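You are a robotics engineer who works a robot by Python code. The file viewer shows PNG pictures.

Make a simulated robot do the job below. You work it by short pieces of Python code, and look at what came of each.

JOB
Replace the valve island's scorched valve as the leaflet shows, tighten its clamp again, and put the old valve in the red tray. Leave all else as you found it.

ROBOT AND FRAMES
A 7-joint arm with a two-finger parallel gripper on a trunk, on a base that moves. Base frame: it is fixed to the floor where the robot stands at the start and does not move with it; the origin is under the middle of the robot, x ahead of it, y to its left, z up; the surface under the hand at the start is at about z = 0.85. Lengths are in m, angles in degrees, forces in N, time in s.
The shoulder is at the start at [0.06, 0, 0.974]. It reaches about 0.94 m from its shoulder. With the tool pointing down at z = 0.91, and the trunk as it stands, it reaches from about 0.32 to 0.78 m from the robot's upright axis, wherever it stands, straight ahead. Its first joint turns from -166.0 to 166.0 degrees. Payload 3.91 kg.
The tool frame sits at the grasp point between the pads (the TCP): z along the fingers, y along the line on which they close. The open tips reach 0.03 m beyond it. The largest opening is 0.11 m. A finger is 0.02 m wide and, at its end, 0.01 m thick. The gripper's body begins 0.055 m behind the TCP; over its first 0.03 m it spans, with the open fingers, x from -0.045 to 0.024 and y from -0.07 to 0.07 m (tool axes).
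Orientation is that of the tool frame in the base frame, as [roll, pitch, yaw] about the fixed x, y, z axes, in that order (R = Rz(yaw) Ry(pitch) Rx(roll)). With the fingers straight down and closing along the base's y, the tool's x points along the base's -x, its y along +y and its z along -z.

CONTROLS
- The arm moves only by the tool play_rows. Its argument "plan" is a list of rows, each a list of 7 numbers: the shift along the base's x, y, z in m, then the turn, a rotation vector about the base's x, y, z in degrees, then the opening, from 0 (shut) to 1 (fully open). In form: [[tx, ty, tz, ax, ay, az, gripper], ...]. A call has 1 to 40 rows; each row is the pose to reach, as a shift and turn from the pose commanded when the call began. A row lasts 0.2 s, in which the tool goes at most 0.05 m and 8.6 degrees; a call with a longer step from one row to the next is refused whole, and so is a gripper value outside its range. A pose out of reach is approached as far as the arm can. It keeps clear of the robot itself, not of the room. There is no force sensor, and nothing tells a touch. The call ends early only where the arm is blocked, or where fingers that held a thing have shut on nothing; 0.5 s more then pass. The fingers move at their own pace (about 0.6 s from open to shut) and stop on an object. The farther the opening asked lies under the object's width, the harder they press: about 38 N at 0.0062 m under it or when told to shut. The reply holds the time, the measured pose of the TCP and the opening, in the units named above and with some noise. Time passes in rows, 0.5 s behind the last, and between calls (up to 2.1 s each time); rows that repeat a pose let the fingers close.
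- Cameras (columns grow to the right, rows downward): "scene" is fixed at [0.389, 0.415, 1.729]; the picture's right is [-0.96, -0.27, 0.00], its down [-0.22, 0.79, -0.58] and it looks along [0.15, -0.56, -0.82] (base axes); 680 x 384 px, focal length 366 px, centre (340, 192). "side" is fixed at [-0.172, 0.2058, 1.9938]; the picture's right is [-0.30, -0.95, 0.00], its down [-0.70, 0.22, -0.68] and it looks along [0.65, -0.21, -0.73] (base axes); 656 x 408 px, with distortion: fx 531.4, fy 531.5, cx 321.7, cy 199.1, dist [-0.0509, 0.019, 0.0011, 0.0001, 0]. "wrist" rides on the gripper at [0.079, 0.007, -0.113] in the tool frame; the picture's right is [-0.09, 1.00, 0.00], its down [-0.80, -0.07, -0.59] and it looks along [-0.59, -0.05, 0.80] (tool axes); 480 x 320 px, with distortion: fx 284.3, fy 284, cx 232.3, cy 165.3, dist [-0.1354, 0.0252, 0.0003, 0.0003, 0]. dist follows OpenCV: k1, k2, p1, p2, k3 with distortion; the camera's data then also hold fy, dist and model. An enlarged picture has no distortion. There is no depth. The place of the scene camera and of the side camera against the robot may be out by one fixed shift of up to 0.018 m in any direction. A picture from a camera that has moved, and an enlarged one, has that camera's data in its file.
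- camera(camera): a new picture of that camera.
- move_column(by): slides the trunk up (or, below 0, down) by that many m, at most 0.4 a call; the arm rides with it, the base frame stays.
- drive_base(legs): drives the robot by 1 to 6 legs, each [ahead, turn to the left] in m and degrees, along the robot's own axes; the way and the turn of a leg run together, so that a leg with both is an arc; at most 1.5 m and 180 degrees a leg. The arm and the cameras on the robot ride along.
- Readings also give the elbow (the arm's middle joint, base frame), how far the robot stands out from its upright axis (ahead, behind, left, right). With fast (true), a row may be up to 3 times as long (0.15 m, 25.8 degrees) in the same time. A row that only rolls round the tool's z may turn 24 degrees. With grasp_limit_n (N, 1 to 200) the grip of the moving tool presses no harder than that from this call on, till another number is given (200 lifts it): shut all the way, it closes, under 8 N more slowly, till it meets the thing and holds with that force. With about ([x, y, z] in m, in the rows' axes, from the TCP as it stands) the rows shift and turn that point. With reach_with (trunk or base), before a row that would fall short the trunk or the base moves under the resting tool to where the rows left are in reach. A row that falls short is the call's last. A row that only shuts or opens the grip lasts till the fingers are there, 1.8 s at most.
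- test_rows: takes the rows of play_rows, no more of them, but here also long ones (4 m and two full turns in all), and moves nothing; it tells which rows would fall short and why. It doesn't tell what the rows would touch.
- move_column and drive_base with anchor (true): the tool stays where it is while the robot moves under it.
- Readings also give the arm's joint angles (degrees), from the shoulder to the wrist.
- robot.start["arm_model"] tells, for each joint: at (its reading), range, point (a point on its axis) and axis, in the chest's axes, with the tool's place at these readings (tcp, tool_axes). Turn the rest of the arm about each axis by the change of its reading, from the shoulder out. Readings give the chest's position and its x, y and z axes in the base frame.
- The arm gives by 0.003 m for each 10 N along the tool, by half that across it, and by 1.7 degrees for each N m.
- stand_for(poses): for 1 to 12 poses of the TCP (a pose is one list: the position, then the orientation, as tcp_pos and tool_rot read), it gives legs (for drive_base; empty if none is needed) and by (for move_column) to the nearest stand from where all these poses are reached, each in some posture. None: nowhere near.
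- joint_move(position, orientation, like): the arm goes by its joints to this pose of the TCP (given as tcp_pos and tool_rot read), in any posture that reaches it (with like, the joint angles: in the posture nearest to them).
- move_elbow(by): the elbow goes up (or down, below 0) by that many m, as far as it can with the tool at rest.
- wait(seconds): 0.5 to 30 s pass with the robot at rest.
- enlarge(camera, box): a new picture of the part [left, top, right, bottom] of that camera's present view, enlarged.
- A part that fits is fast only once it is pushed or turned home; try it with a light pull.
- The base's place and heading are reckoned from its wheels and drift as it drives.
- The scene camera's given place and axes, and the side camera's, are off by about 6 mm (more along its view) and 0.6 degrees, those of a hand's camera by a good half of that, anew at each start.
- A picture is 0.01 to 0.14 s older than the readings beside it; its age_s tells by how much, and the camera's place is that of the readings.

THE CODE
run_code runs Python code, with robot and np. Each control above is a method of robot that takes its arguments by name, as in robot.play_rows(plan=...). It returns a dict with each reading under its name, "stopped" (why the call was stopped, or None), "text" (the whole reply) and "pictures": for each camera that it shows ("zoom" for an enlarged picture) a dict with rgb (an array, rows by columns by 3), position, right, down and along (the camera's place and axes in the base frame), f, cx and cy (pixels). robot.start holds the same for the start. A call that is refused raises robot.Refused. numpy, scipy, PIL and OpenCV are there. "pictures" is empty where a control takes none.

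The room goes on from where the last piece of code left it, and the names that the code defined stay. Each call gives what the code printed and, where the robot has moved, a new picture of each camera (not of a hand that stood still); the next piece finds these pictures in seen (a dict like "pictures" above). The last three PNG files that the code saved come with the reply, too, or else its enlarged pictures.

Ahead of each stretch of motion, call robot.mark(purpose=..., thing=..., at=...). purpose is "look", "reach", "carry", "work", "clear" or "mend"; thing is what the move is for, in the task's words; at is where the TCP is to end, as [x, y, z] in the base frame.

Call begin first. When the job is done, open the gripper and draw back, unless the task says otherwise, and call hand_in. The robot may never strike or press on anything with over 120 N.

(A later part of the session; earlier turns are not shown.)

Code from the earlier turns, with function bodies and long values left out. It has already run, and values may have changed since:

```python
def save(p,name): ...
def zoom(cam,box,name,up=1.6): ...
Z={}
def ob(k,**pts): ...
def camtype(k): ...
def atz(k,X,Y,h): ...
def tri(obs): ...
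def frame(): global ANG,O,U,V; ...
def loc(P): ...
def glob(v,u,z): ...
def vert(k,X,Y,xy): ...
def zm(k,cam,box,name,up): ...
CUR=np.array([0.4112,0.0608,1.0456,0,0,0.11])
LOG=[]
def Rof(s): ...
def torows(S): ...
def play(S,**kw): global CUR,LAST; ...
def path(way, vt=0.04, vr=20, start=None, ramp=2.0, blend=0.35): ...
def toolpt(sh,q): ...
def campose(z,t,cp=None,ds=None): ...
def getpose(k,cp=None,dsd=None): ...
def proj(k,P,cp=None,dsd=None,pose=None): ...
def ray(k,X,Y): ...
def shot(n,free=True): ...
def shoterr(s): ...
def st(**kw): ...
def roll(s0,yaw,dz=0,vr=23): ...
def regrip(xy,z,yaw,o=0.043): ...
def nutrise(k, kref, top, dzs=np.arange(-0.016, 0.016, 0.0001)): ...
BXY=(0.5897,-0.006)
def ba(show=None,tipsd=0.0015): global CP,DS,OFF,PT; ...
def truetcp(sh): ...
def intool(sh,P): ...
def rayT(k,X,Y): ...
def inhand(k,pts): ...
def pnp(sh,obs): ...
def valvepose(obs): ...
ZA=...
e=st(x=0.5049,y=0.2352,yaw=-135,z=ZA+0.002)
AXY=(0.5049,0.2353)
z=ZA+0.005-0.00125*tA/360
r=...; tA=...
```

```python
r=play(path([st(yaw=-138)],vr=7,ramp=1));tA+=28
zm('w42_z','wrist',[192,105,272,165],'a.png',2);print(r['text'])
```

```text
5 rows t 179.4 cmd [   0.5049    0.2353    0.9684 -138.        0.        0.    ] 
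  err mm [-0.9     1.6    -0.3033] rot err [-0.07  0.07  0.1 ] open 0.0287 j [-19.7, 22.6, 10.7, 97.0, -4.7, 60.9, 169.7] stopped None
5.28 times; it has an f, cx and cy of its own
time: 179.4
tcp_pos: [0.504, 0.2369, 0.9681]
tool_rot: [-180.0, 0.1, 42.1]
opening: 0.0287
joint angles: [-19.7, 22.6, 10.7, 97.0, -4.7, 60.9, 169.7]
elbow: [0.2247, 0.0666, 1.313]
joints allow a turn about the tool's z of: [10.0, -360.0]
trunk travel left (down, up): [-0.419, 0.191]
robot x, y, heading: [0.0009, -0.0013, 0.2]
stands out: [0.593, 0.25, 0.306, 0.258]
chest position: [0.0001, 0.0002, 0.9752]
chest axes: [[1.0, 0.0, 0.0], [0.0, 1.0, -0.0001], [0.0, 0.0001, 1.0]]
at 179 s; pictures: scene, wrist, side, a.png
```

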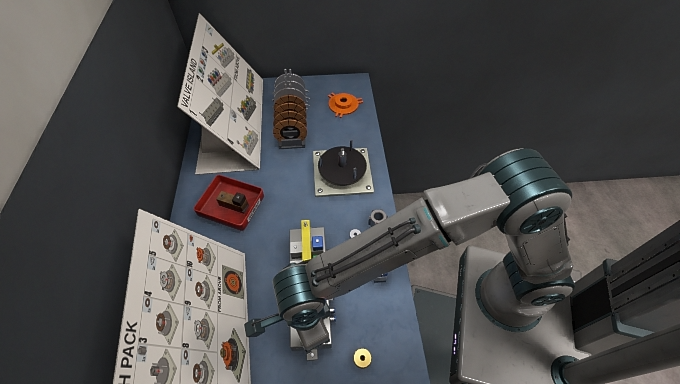

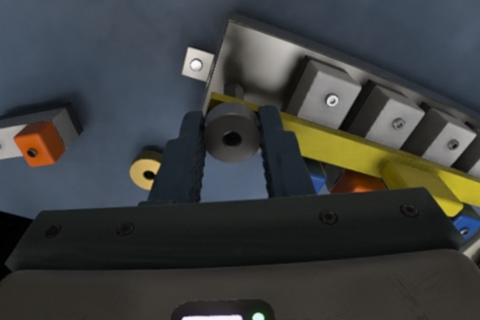

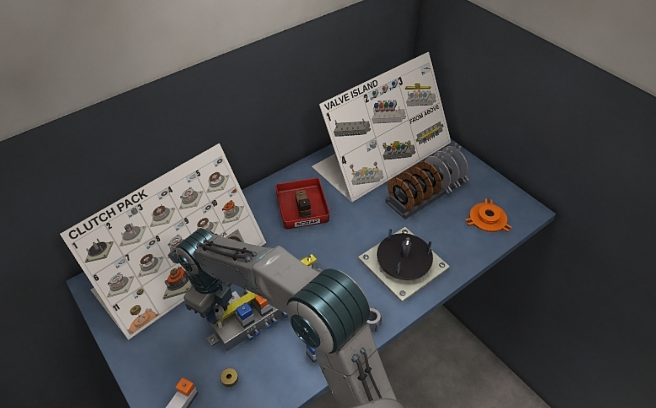

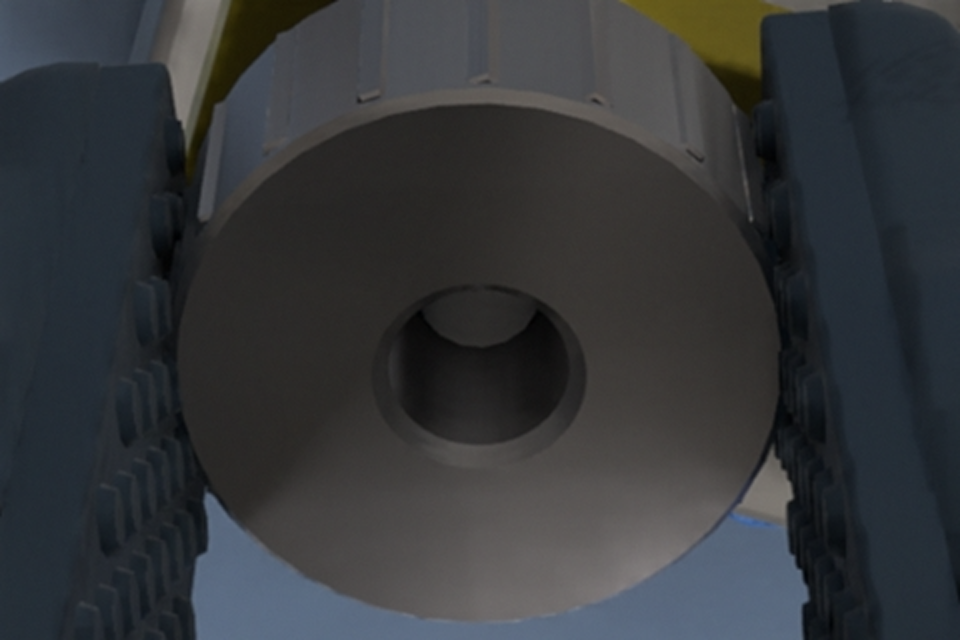

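```python
robot.mark(purpose='work',thing='left thumb nut: tighten',at=[*AXY,0.9683])
r=regrip(AXY,0.9685,170)
zm('w43_z','wrist',[192,105,272,165],'a.png',2)
e0=LOG[-1][2][2]
def ribphase(k):
    # phase of the knurl ribs round the nut, in degrees (period 20)
    im=Z[k]['rgb'].astype(np.float32).mean(2)
    return im
for i in range(4):
    r=play(path([st(yaw=CUR[3]-15,z=CUR[2]-0.00005)],vr=7.5,ramp=1));tA+=15
    if r['stopped'] or LOG[-1][2][2]-e0>0.5: break
zm('w44_z','wrist',[192,105,272,165],'b.png',2);print(tA)
```

```text
17 rows t 183.7 cmd [  0.5049   0.2353   0.9685 170.       0.       0.    ] 
  err mm [0.2 0.6 0.1] rot err [0.02 0.1  0.1 ] open 0.029 j [21.0, 45.5, 76.6, 96.9, -45.6, 75.6, -105.6] stopped None
5.28 times; it has an f, cx and cy of its own
3 rows t 184.7 cmd [  0.5049   0.2353   0.9685 155.       0.       0.    ] 
  err mm [0.3  0.5  0.05] rot err [0.08 0.18 0.6 ] open 0.029 j [20.3, 43.5, 74.1, 96.9, -43.4, 74.1, -92.6] stopped None
3 rows t 185.7 cmd [  0.5049   0.2353   0.9684 140.       0.       0.    ] 
  err mm [0.1 0.6 0. ] rot err [0.2  0.09 0.4 ] open 0.0284 j [19.1, 41.0, 70.7, 97.0, -40.4, 72.1, -79.8] stopped None
3 rows t 186.8 cmd [  0.5049   0.2353   0.9684 125.       0.       0.    ] 
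  err mm [0.2  0.5  0.15] rot err [-0.   0.   0.4] open 0.0284 j [17.7, 38.6, 67.1, 97.0, -37.5, 70.3, -67.1] stopped None
3 rows t 187.7 cmd [  0.5049   0.2353   0.9683 110.       0.       0.    ] 
  err mm [-0.8 -0.9 -0.2] rot err [0.15 0.16 0.5 ] open 0.0287 j [16.7, 37.0, 64.6, 97.1, -35.4, 69.1, -53.8] stopped None
5.28 times; it has an f, cx and cy of its own
1509
at 188 s; pictures: scene, wrist, side, a.png, b.png
```

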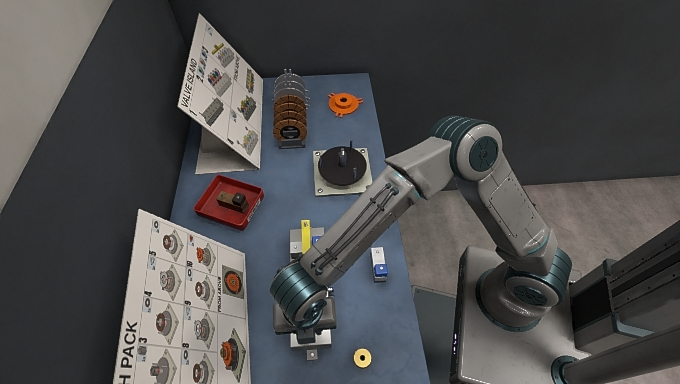

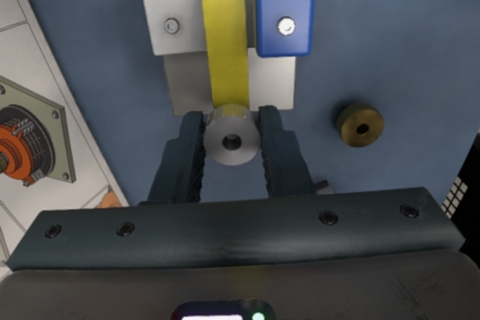

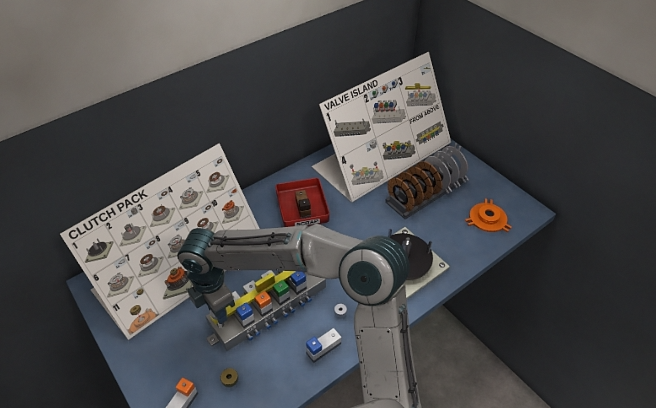

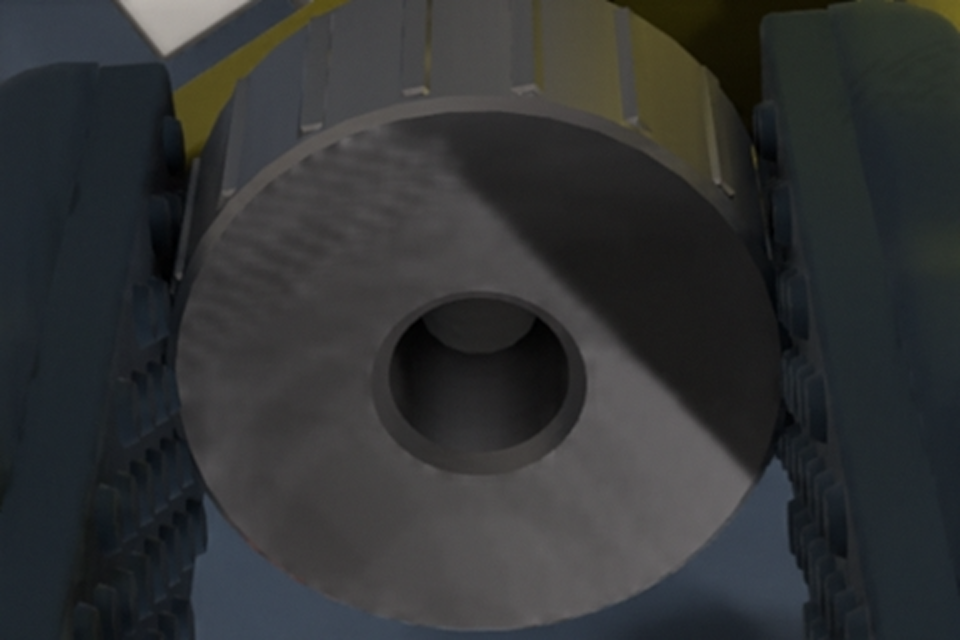

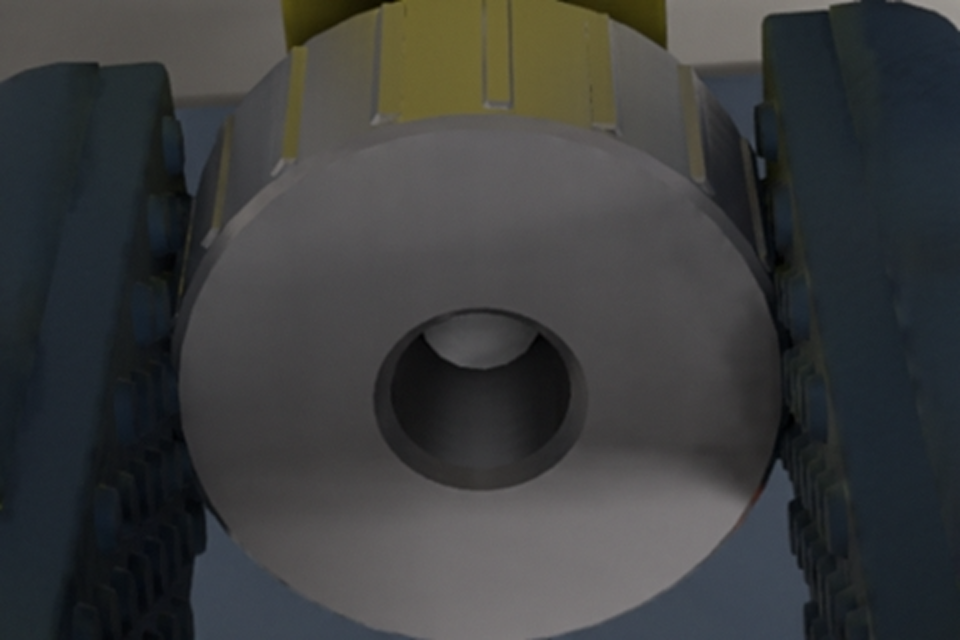

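```python
robot.mark(purpose='clear',thing='left thumb nut',at=[*AXY,1.005])
play([st(o=0.046)])
NB=np.r_[PT['nB2'][:2]+[0.0004,0.0004],0.885]
robot.mark(purpose='reach',thing='right thumb nut',at=[float(a) for a in NB])
play(path([[*AXY,1.003,110,0,0.046,0.02],[*glob(-0.03,0.085,1.012),110,0,0.046],[*glob(-0.112,-0.10,0.985),110,0,0.046],[*NB[:2],0.94,110,0,0.046,0.03],[*NB,110,0,0.046,0.016]]))
shot('w45');zm('w45_a','wrist',[150,65,330,185],'a.png',2.5)
zm('si_n8','side',[195,280,295,348],'b.png',2)
zm('sc_c2','scene',[275,305,345,369],'c.png',2)
```

```text
1 rows t 188.2 cmd [  0.5049   0.2353   0.9683 110.       0.       0.046 ] 
  err mm [-0.7 -0.8 -0.2] rot err [0.15 0.16 0.  ] open 0.0458 j [16.6, 37.0, 64.5, 97.0, -35.3, 69.1, -53.4] stopped None
16 rows t 191.7 cmd [  0.4708  -0.047    0.885  110.       0.       0.046 ] 
  err mm [ 0.561  -0.4226 -1.6   ] rot err [0.12 0.26 0.  ] open 0.0458 j [59.3, 34.3, 66.6, 120.2, -40.4, 52.5, -79.5] stopped None
2.58 times; it has an f, cx and cy of its own
5.99 times; it has an f, cx and cy of its own
6.00 times; it has an f, cx and cy of its own
at 192 s; pictures: scene, wrist, side, a.png, b.png, c.png
```

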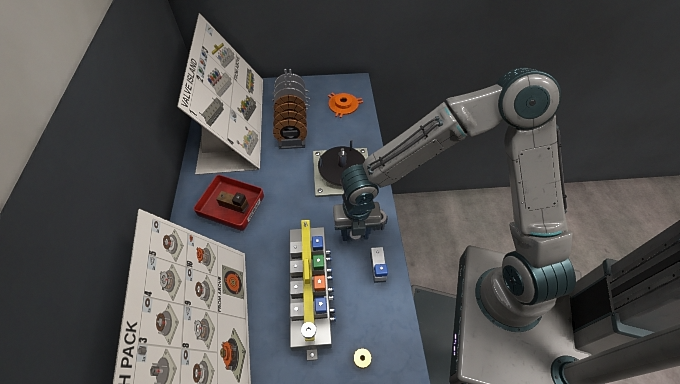

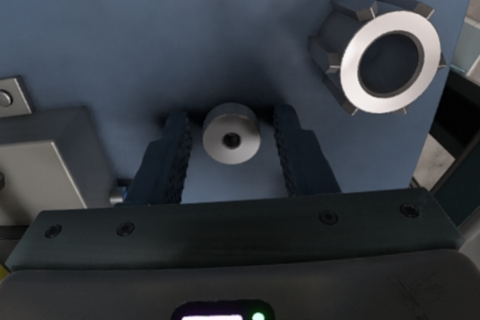

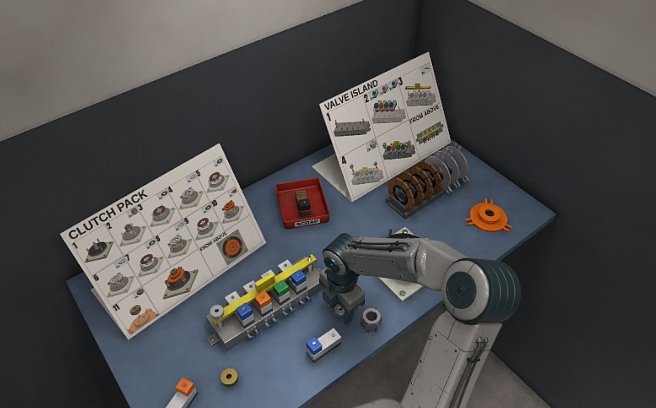

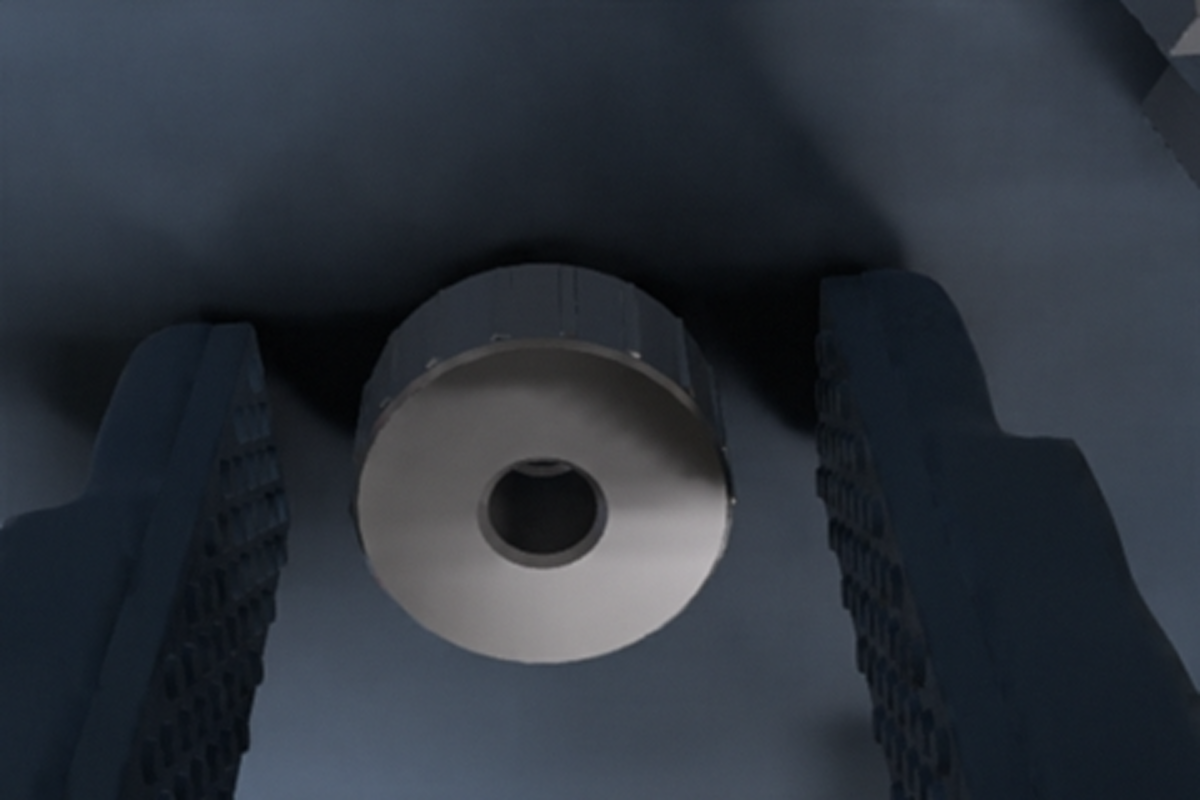

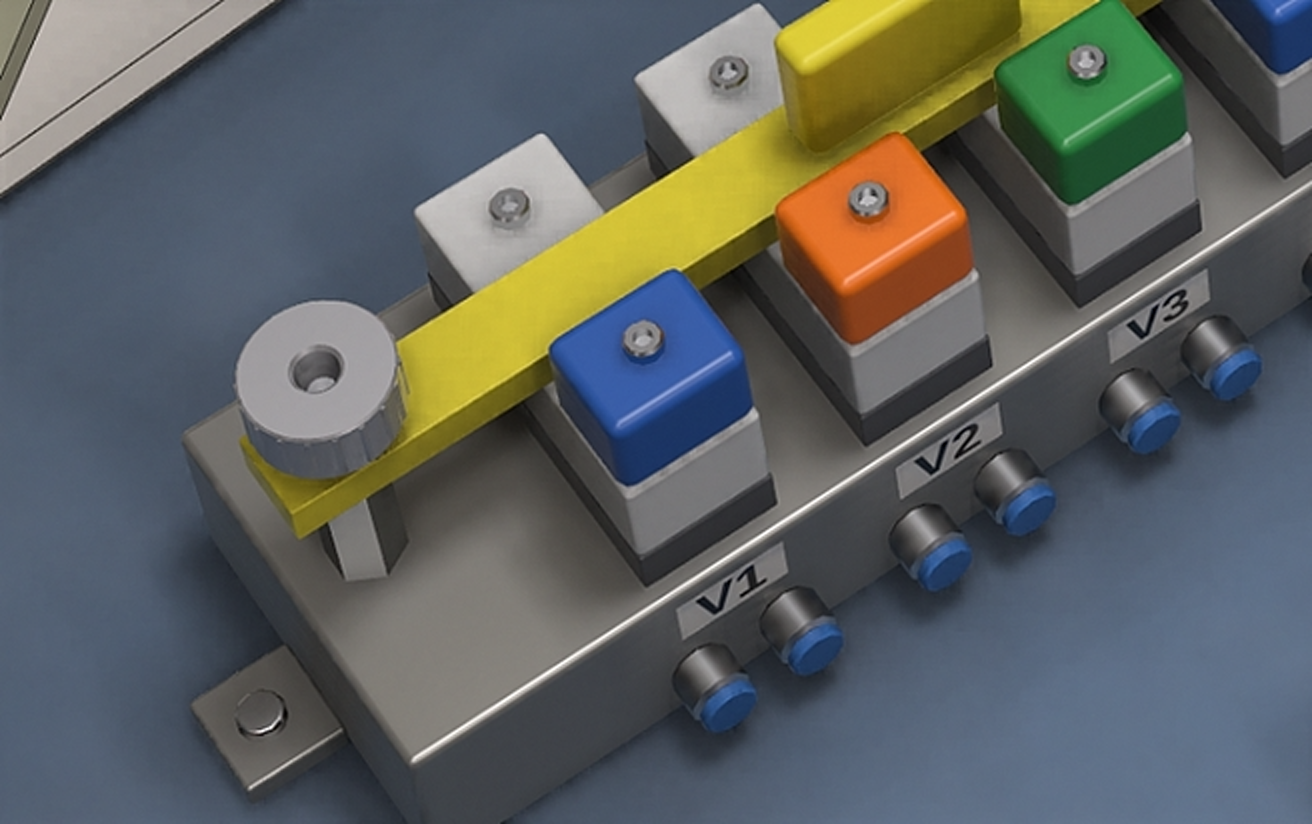

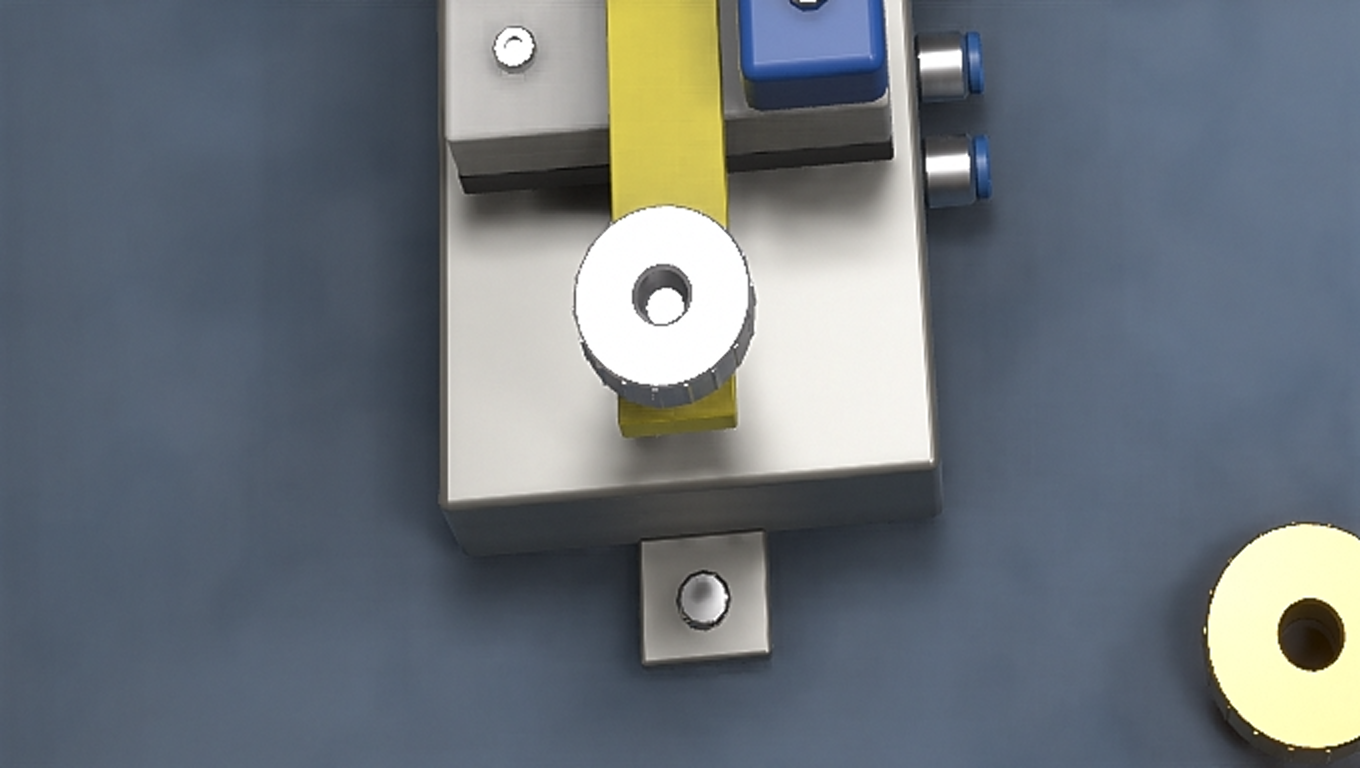

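```python
r=play([st(o=0)])
robot.mark(purpose='carry',thing='right thumb nut onto its stud',at=[*BXY,0.973])
if 0.027<r['opening']<0.031:
    B1=(0.5902,-0.0058)
    play(path([[*NB[:2],0.92,116,0,0,0.02],[*glob(-0.09,-0.127,1.0),160,0,0],[*glob(-0.006,-0.127,1.008),206,0,0,0.025],[*B1,0.998,211,0,0,0.008],[*B1,0.988,211,0,0,0.006]]))
    shot('w46');zm('w46_a','wrist',[100,40,300,180],'a.png',2.5)
    zm('si_B6','side',[265,235,365,303],'b.png',2)
    zm('w46_b','wrist',[0,20,200,210],'c.png',2.5)
```

```text
1 rows t 192.3 cmd [  0.4708  -0.047    0.885  110.       0.       0.    ] 
  err mm [ 0.561  -0.4226 -1.6   ] rot err [0.15 0.16 0.  ] open 0.0285 j [59.3, 34.3, 66.6, 120.2, -40.4, 52.5, -79.5] stopped None
18 rows t 196.3 cmd [  0.5902  -0.0058   0.988  211.       0.       0.    ] 
  err mm [-1.1 -0.1 -1. ] rot err [-0.22 -0.02  0.1 ] open 0.0285 j [47.2, 54.2, 84.7, 89.4, -54.3, 86.1, -172.0] stopped None
2.16 times; it has an f, cx and cy of its own
6.04 times; it has an f, cx and cy of its own
1.48 times; it has an f, cx and cy of its own
at 196 s; pictures: scene, wrist, side, a.png, b.png, c.png
```

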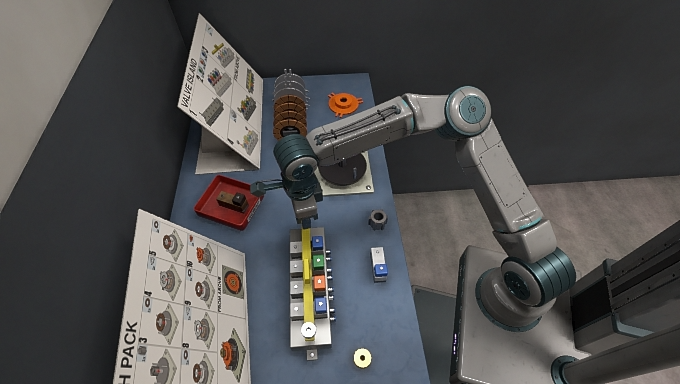

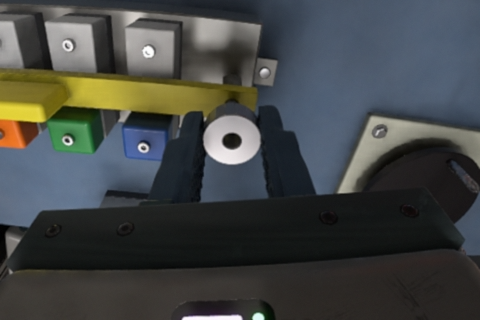

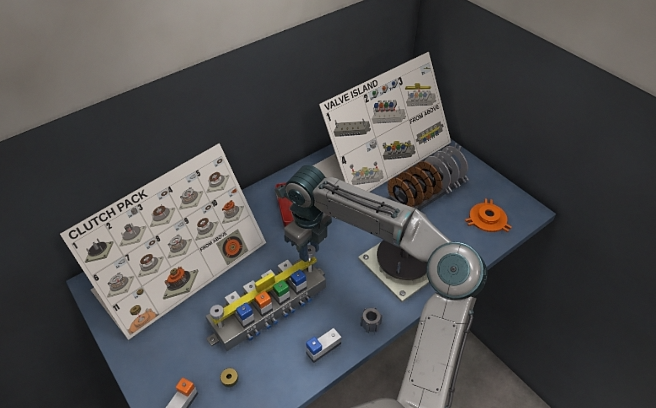

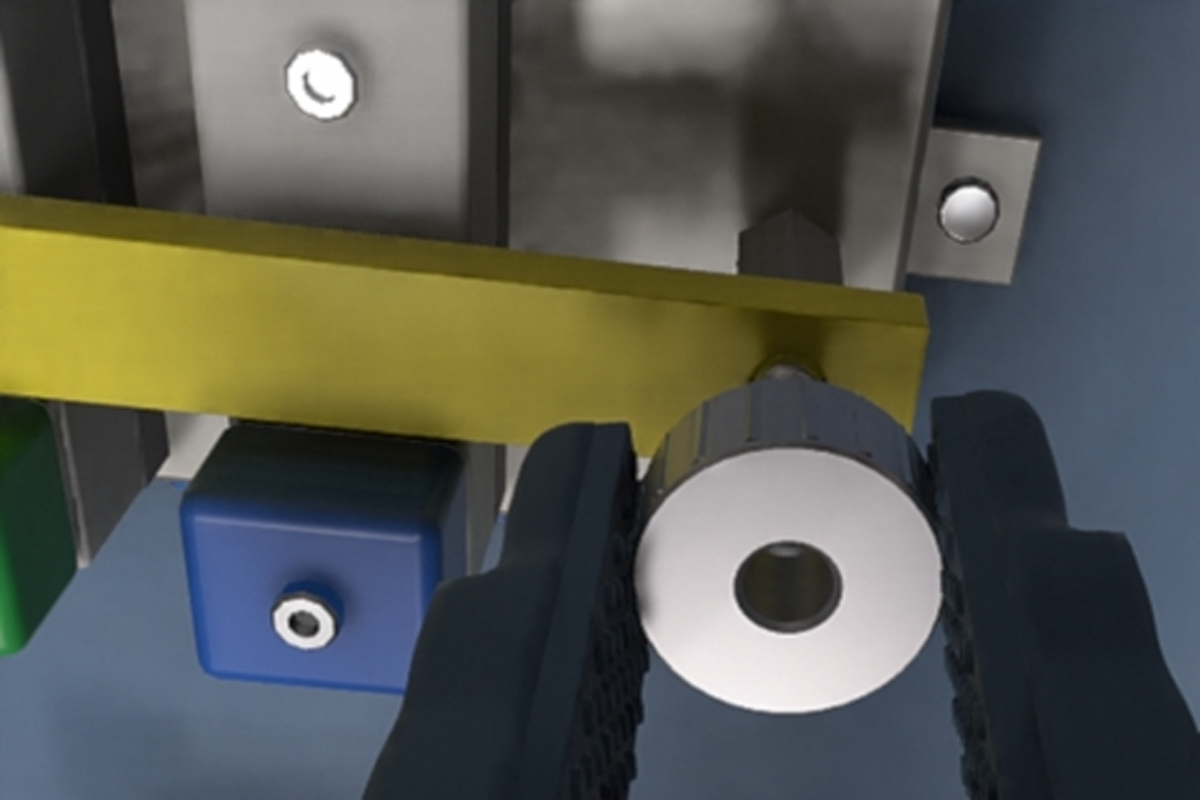

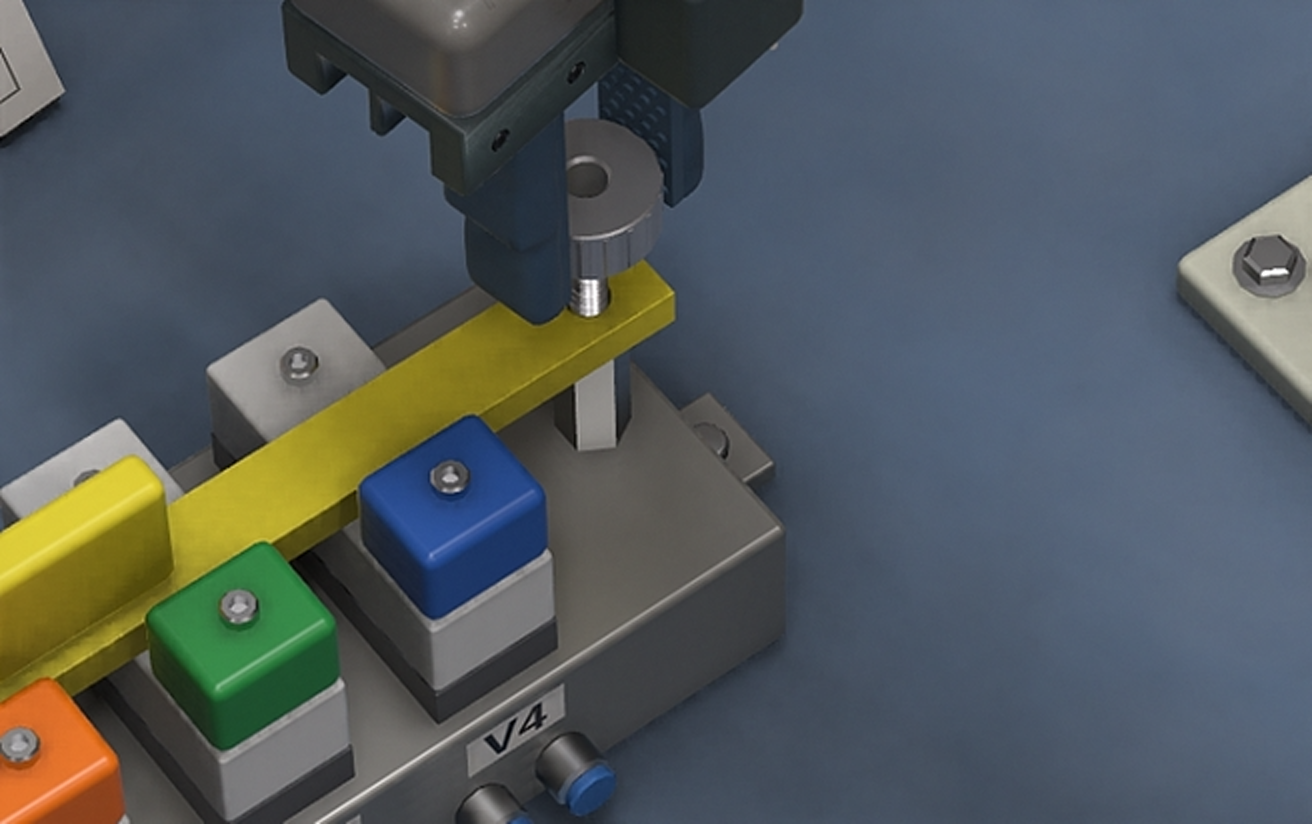

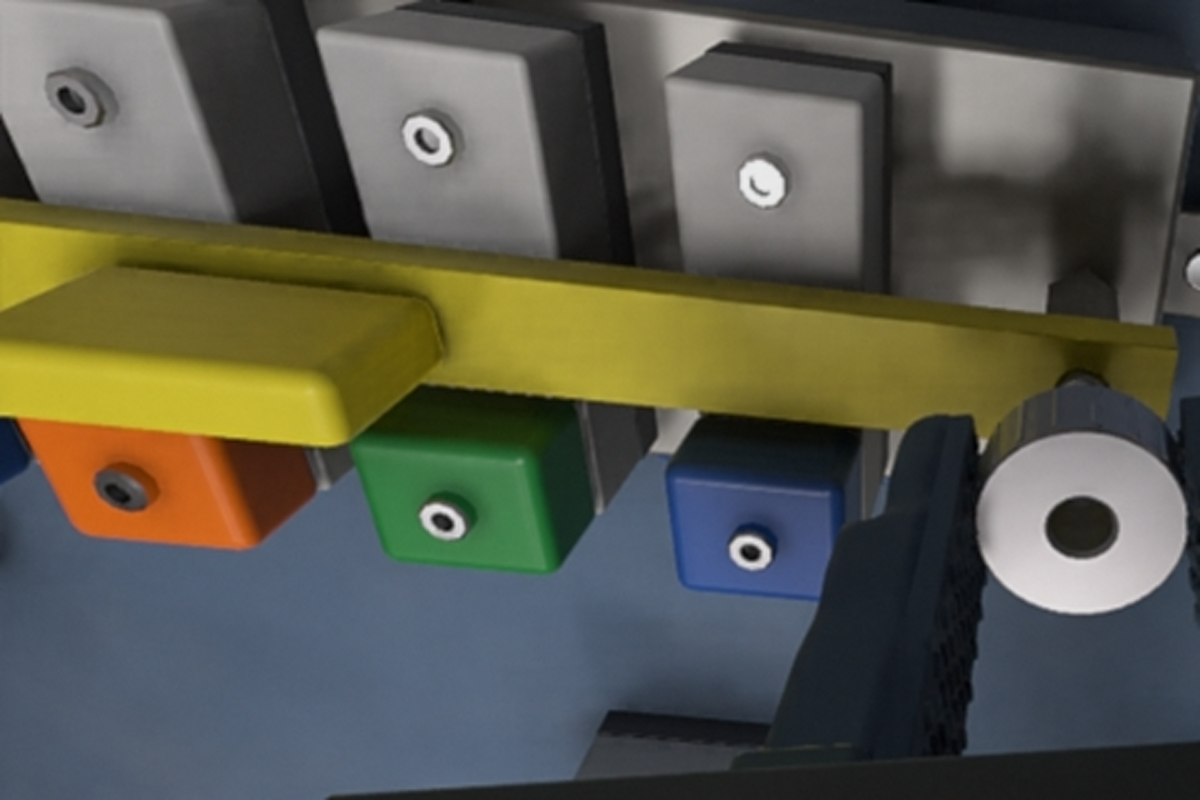

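```python
pnp('w46',[('w46_a','tabB',968,212),('w46_a','r4',321,84),('w46_a','c4',304,622),('w46_b','r2',72,99),('w46_b','c2',119,490)])
n=tri([('w46_a',788,587),('si_B6',587,177)]);e=n-PT['nutB'];print(loc(n),e*1000)
if np.linalg.norm(e[:2])<0.0015:
    B2=np.array(B1)-0.7*e[:2]
    ZB=0.988-e[2];print('seated TCP z',ZB)
    r=play(path([[*B2,0.985,211,0,0,0.003],[*B2,ZB+0.0035,211,0,0,0.004]]))
    zm('si_B7','side',[265,235,365,303],'a.png',2)
    if not r['stopped'] and r['tcp_pos'][2]<ZB+0.0072:
        robot.mark(purpose='work',thing='right thumb nut: screw on',at=[*BXY,float(ZB+0.002)])
        r=play(path([st(x=BXY[0],y=BXY[1],yaw=-164,z=ZB+0.002)],vr=23,ramp=1.5));tB=375
        zm('w47_a','wrist',[150,65,330,185],'b.png',2.5)
```

```text
pnp [0.   0.07 0.1 ] [-1.09 -1.07 -0.48] [-0.2 -0.6  0.1  0.2 -0.4 -0.   1.  -0.7 -0.5  1.2  0.   0.5  0.7 -1.1 -1.1 -0.5]
[-0.0003 -0.1281  0.9717] [-0.2199 -0.1526 18.4454]
seated TCP z 0.969554617341528
6 rows t 197.6 cmd [  0.5904  -0.0057   0.9731 211.       0.       0.    ] 
  err mm [ 0.1461  1.1932 -0.2546] rot err [-0.22 -0.02  0.  ] open 0.0285 j [47.2, 54.9, 83.7, 90.5, -55.0, 84.7, -171.4] stopped None
6.04 times; it has an f, cx and cy of its own
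18 rows t 201.6 cmd [   0.5897   -0.006     0.9716 -164.        0.        0.    ] 
  err mm [-0.9     0.4     1.9454] rot err [-0.1  -0.03 -0.2 ] open 0.0285 j [4.1, 26.0, 4.8, 90.6, -2.5, 63.4, 165.5] stopped None
2.58 times; it has an f, cx and cy of its own
at 202 s; pictures: scene, wrist, side, a.png, b.png
```

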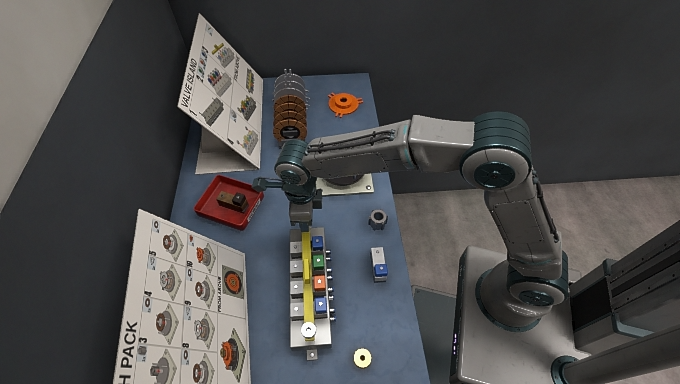

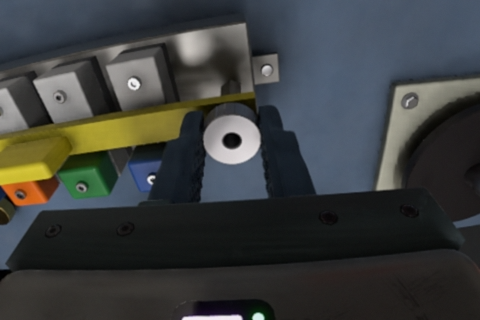

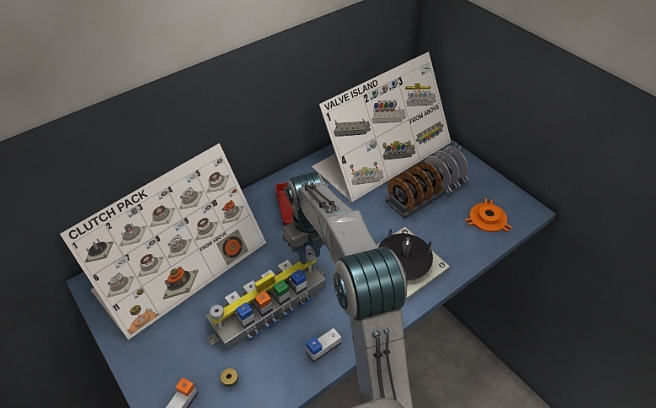

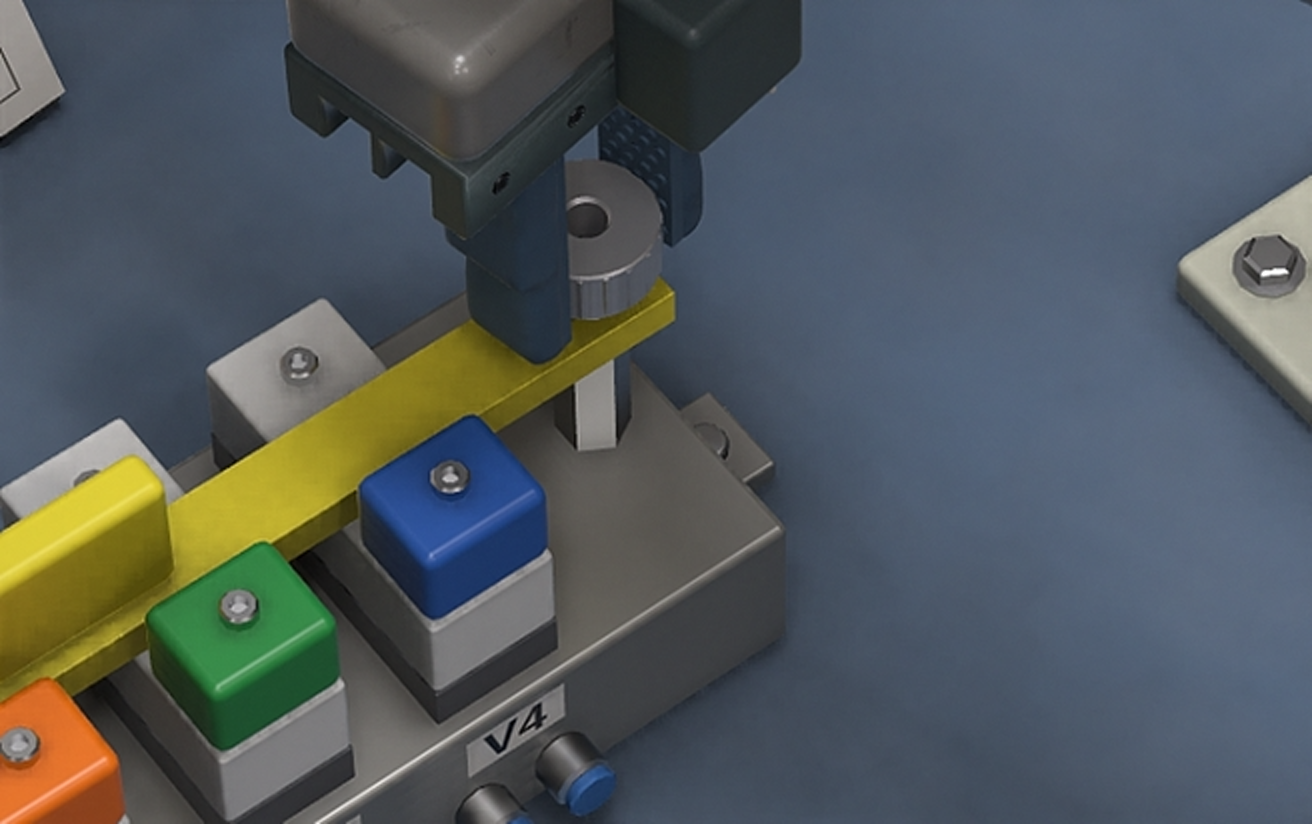

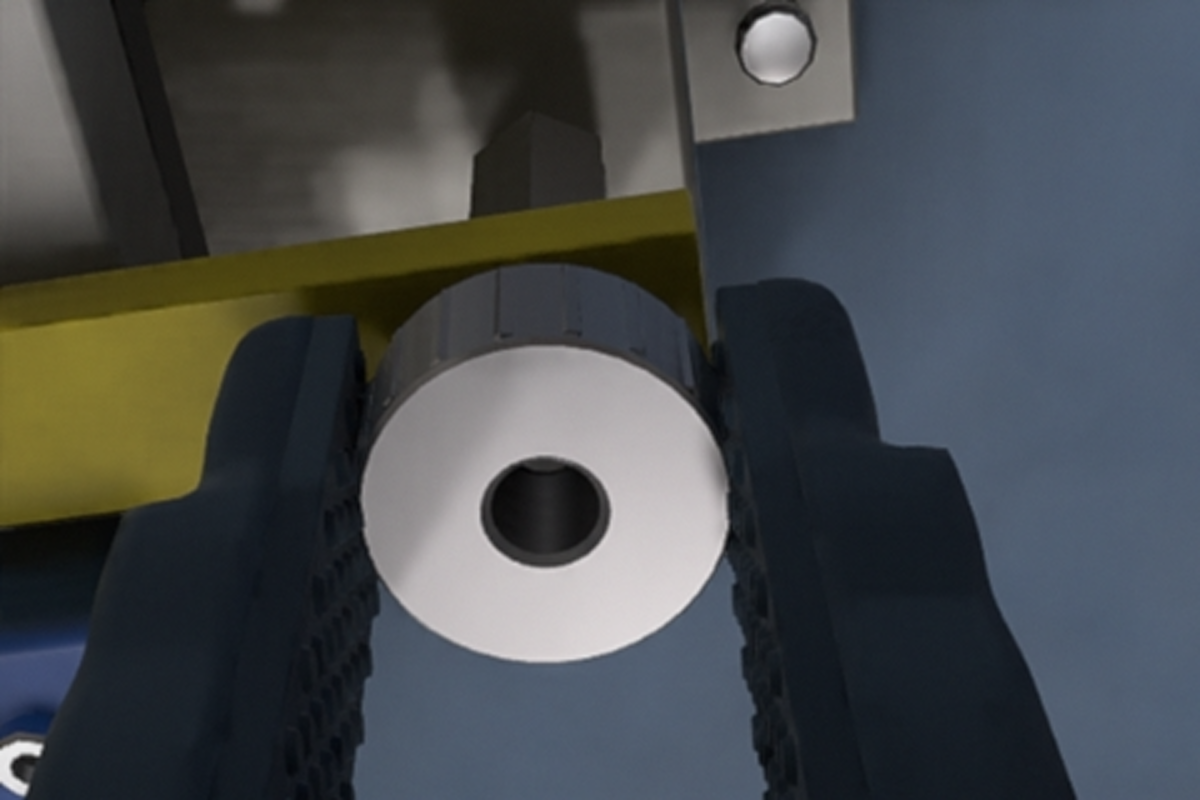

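```python
ZB=0.9688;ok=True
for i in range(2):
    z=ZB+0.005-0.00125*tB/360
    robot.mark(purpose='work',thing='right thumb nut: screw on',at=[*BXY,float(z-0.0017)])
    r=regrip(BXY,z,208)
    if r['stopped'] or not 0.027<r['opening']<0.031: ok=False;break
    r=play(roll(CUR,-165,-0.0017)); tB+=373
    if r['stopped']: ok=False;break
zm('w48_a','wrist',[150,65,330,185],'a.png',2.5)
if ok:
    z=ZB+0.005-0.00125*tB/360
    robot.mark(purpose='work',thing='right thumb nut: tighten',at=[*BXY,float(z-0.0015)])
    r=regrip(BXY,z,209)
    zm('w49_z','wrist',[192,105,272,165],'b.png',2)
    if not r['stopped'] and 0.027<r['opening']<0.031:
        r=play(path([st(yaw=-120,z=CUR[2]-0.0014)],vr=23,ramp=3));tB+=329
        zm('w50_z','wrist',[192,105,272,165],'c.png',2)
print(tB)
```

```text
20 rows t 206.7 cmd [  0.5897  -0.006    0.9725 208.       0.       0.    ] 
  err mm [ 0.1    -1.      0.8021] rot err [-0.04 -0.14  0.2 ] open 0.0285 j [47.4, 54.4, 83.2, 90.7, -54.3, 83.9, -169.0] stopped None
18 rows t 210.7 cmd [   0.5897   -0.006     0.9708 -165.        0.        0.    ] 
  err mm [ 0.     -0.3     0.2021] rot err [-0.03  0.1  -0.3 ] open 0.0285 j [3.8, 26.0, 4.3, 90.6, -2.1, 63.5, 166.3] stopped None
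20 rows t 215.6 cmd [  0.5897  -0.006    0.9712 208.       0.       0.    ] 
  err mm [-0.3    -0.4    -0.2028] rot err [-0.09 -0.05 -0.1 ] open 0.0288 j [47.3, 54.6, 83.3, 90.8, -54.6, 84.1, -168.5] stopped None
18 rows t 219.6 cmd [   0.5897   -0.006     0.9695 -165.        0.        0.    ] 
  err mm [ 0.3    -0.4    -0.1028] rot err [-0.05  0.19 -0.2 ] open 0.0288 j [4.5, 26.1, 5.4, 90.8, -2.8, 63.3, 166.7] stopped None
2.58 times; it has an f, cx and cy of its own
20 rows t 224.7 cmd [  0.5897  -0.006    0.9699 209.       0.       0.    ] 
  err mm [ 0.3    -0.5    -0.9076] rot err [-0.17 -0.1   0.  ] open 0.0283 j [47.4, 55.2, 83.8, 91.0, -55.3, 84.4, -169.2] stopped None
5.28 times; it has an f, cx and cy of its own
18 rows t 228.6 cmd [   0.5897   -0.006     0.9685 -120.        0.        0.    ] 
  err mm [ 0.4    -0.4     0.5924] rot err [-0.12  0.19  0.1 ] open 0.0283 j [11.3, 26.7, 14.6, 91.0, -7.4, 63.3, 125.0] stopped None
5.28 times; it has an f, cx and cy of its own
1450
at 229 s; pictures: scene, wrist, side, a.png, b.png, c.png
```

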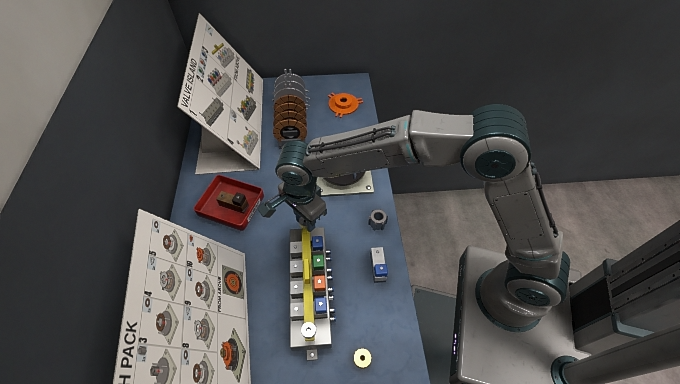

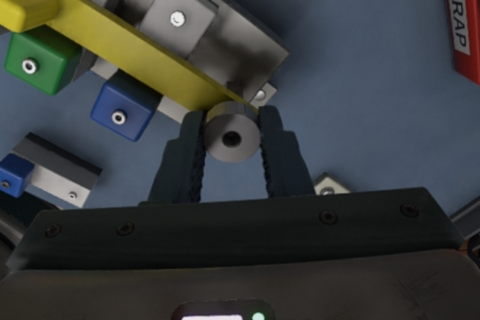

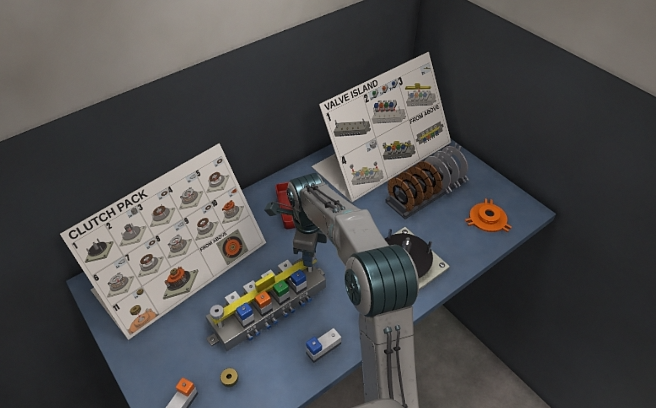

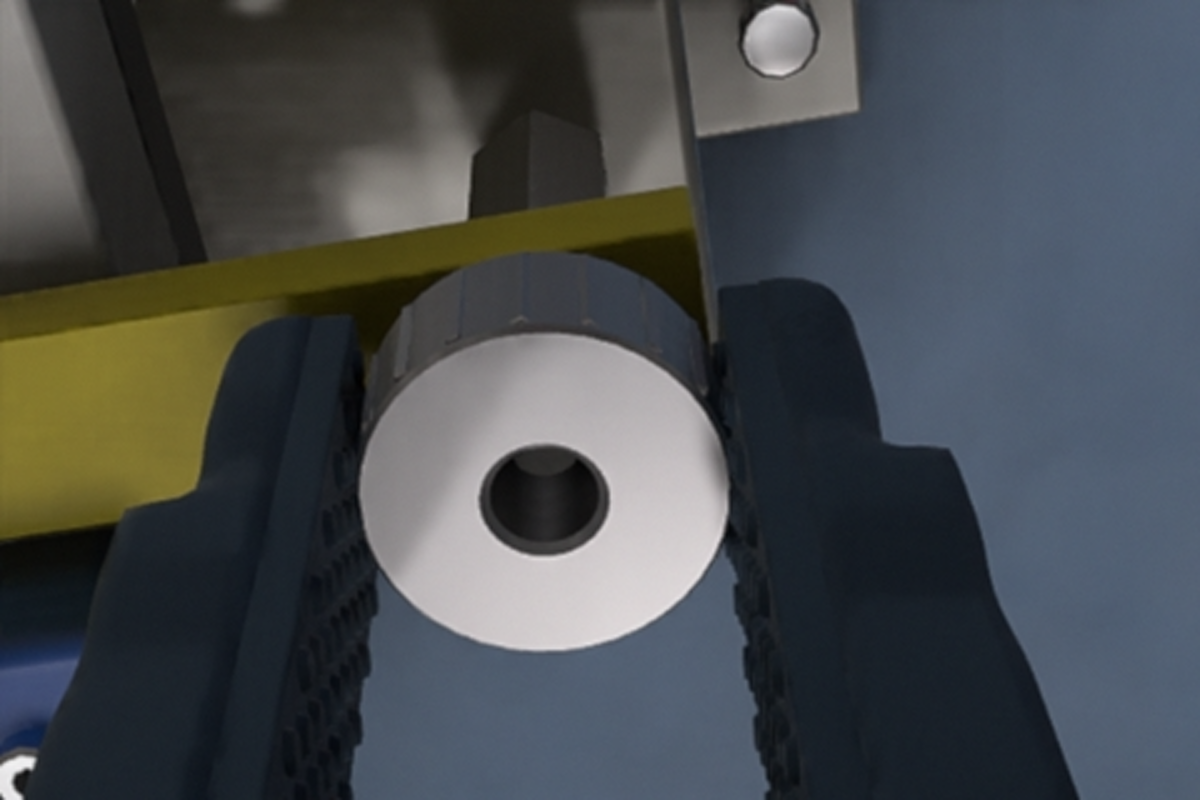

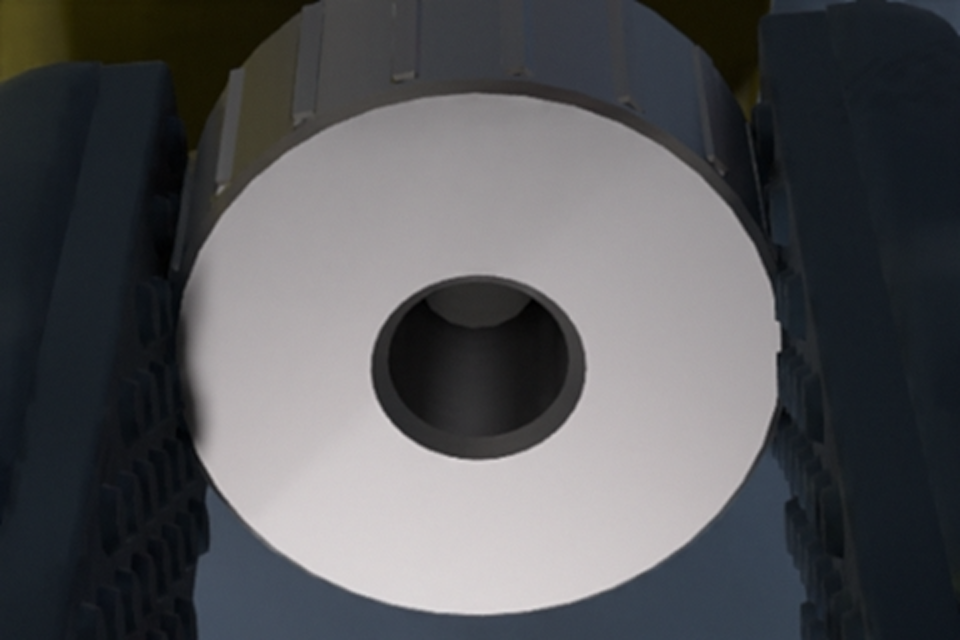

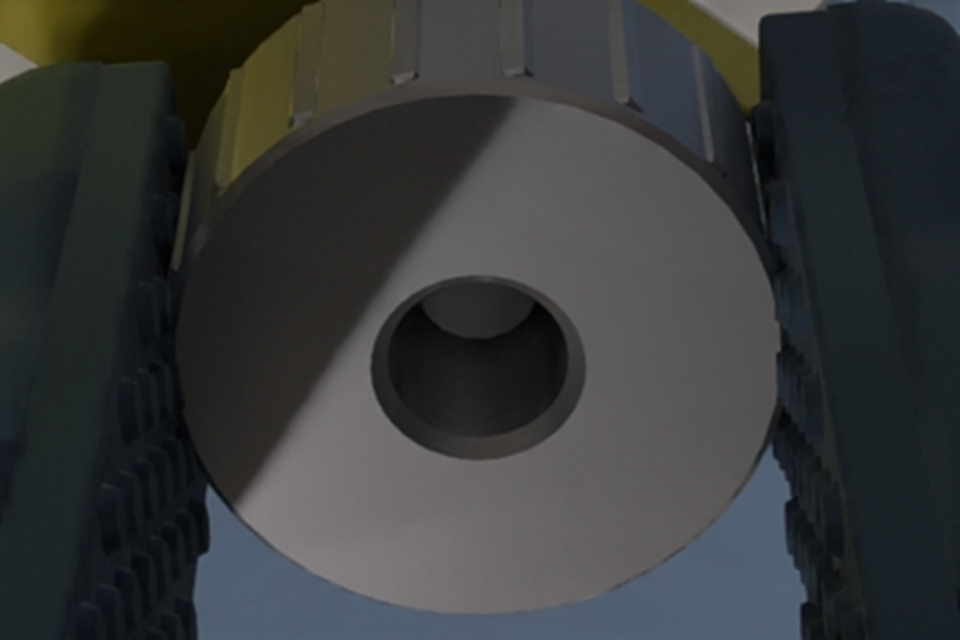

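```python
r=play(path([st(yaw=-148,z=CUR[2]-0.0001)],vr=6,ramp=1));tB+=28
zm('w51_z','wrist',[192,105,272,165],'a.png',2)
```

```text
6 rows t 230.0 cmd [   0.5897   -0.006     0.9684 -148.        0.        0.    ] 
  err mm [ 0.5    -0.1     0.5924] rot err [-0.14  0.03  0.7 ] open 0.0288 j [6.6, 26.3, 8.1, 90.9, -4.0, 63.1, 150.0] stopped None
5.28 times; it has an f, cx and cy of its own
at 230 s; pictures: scene, wrist, side, a.png
```

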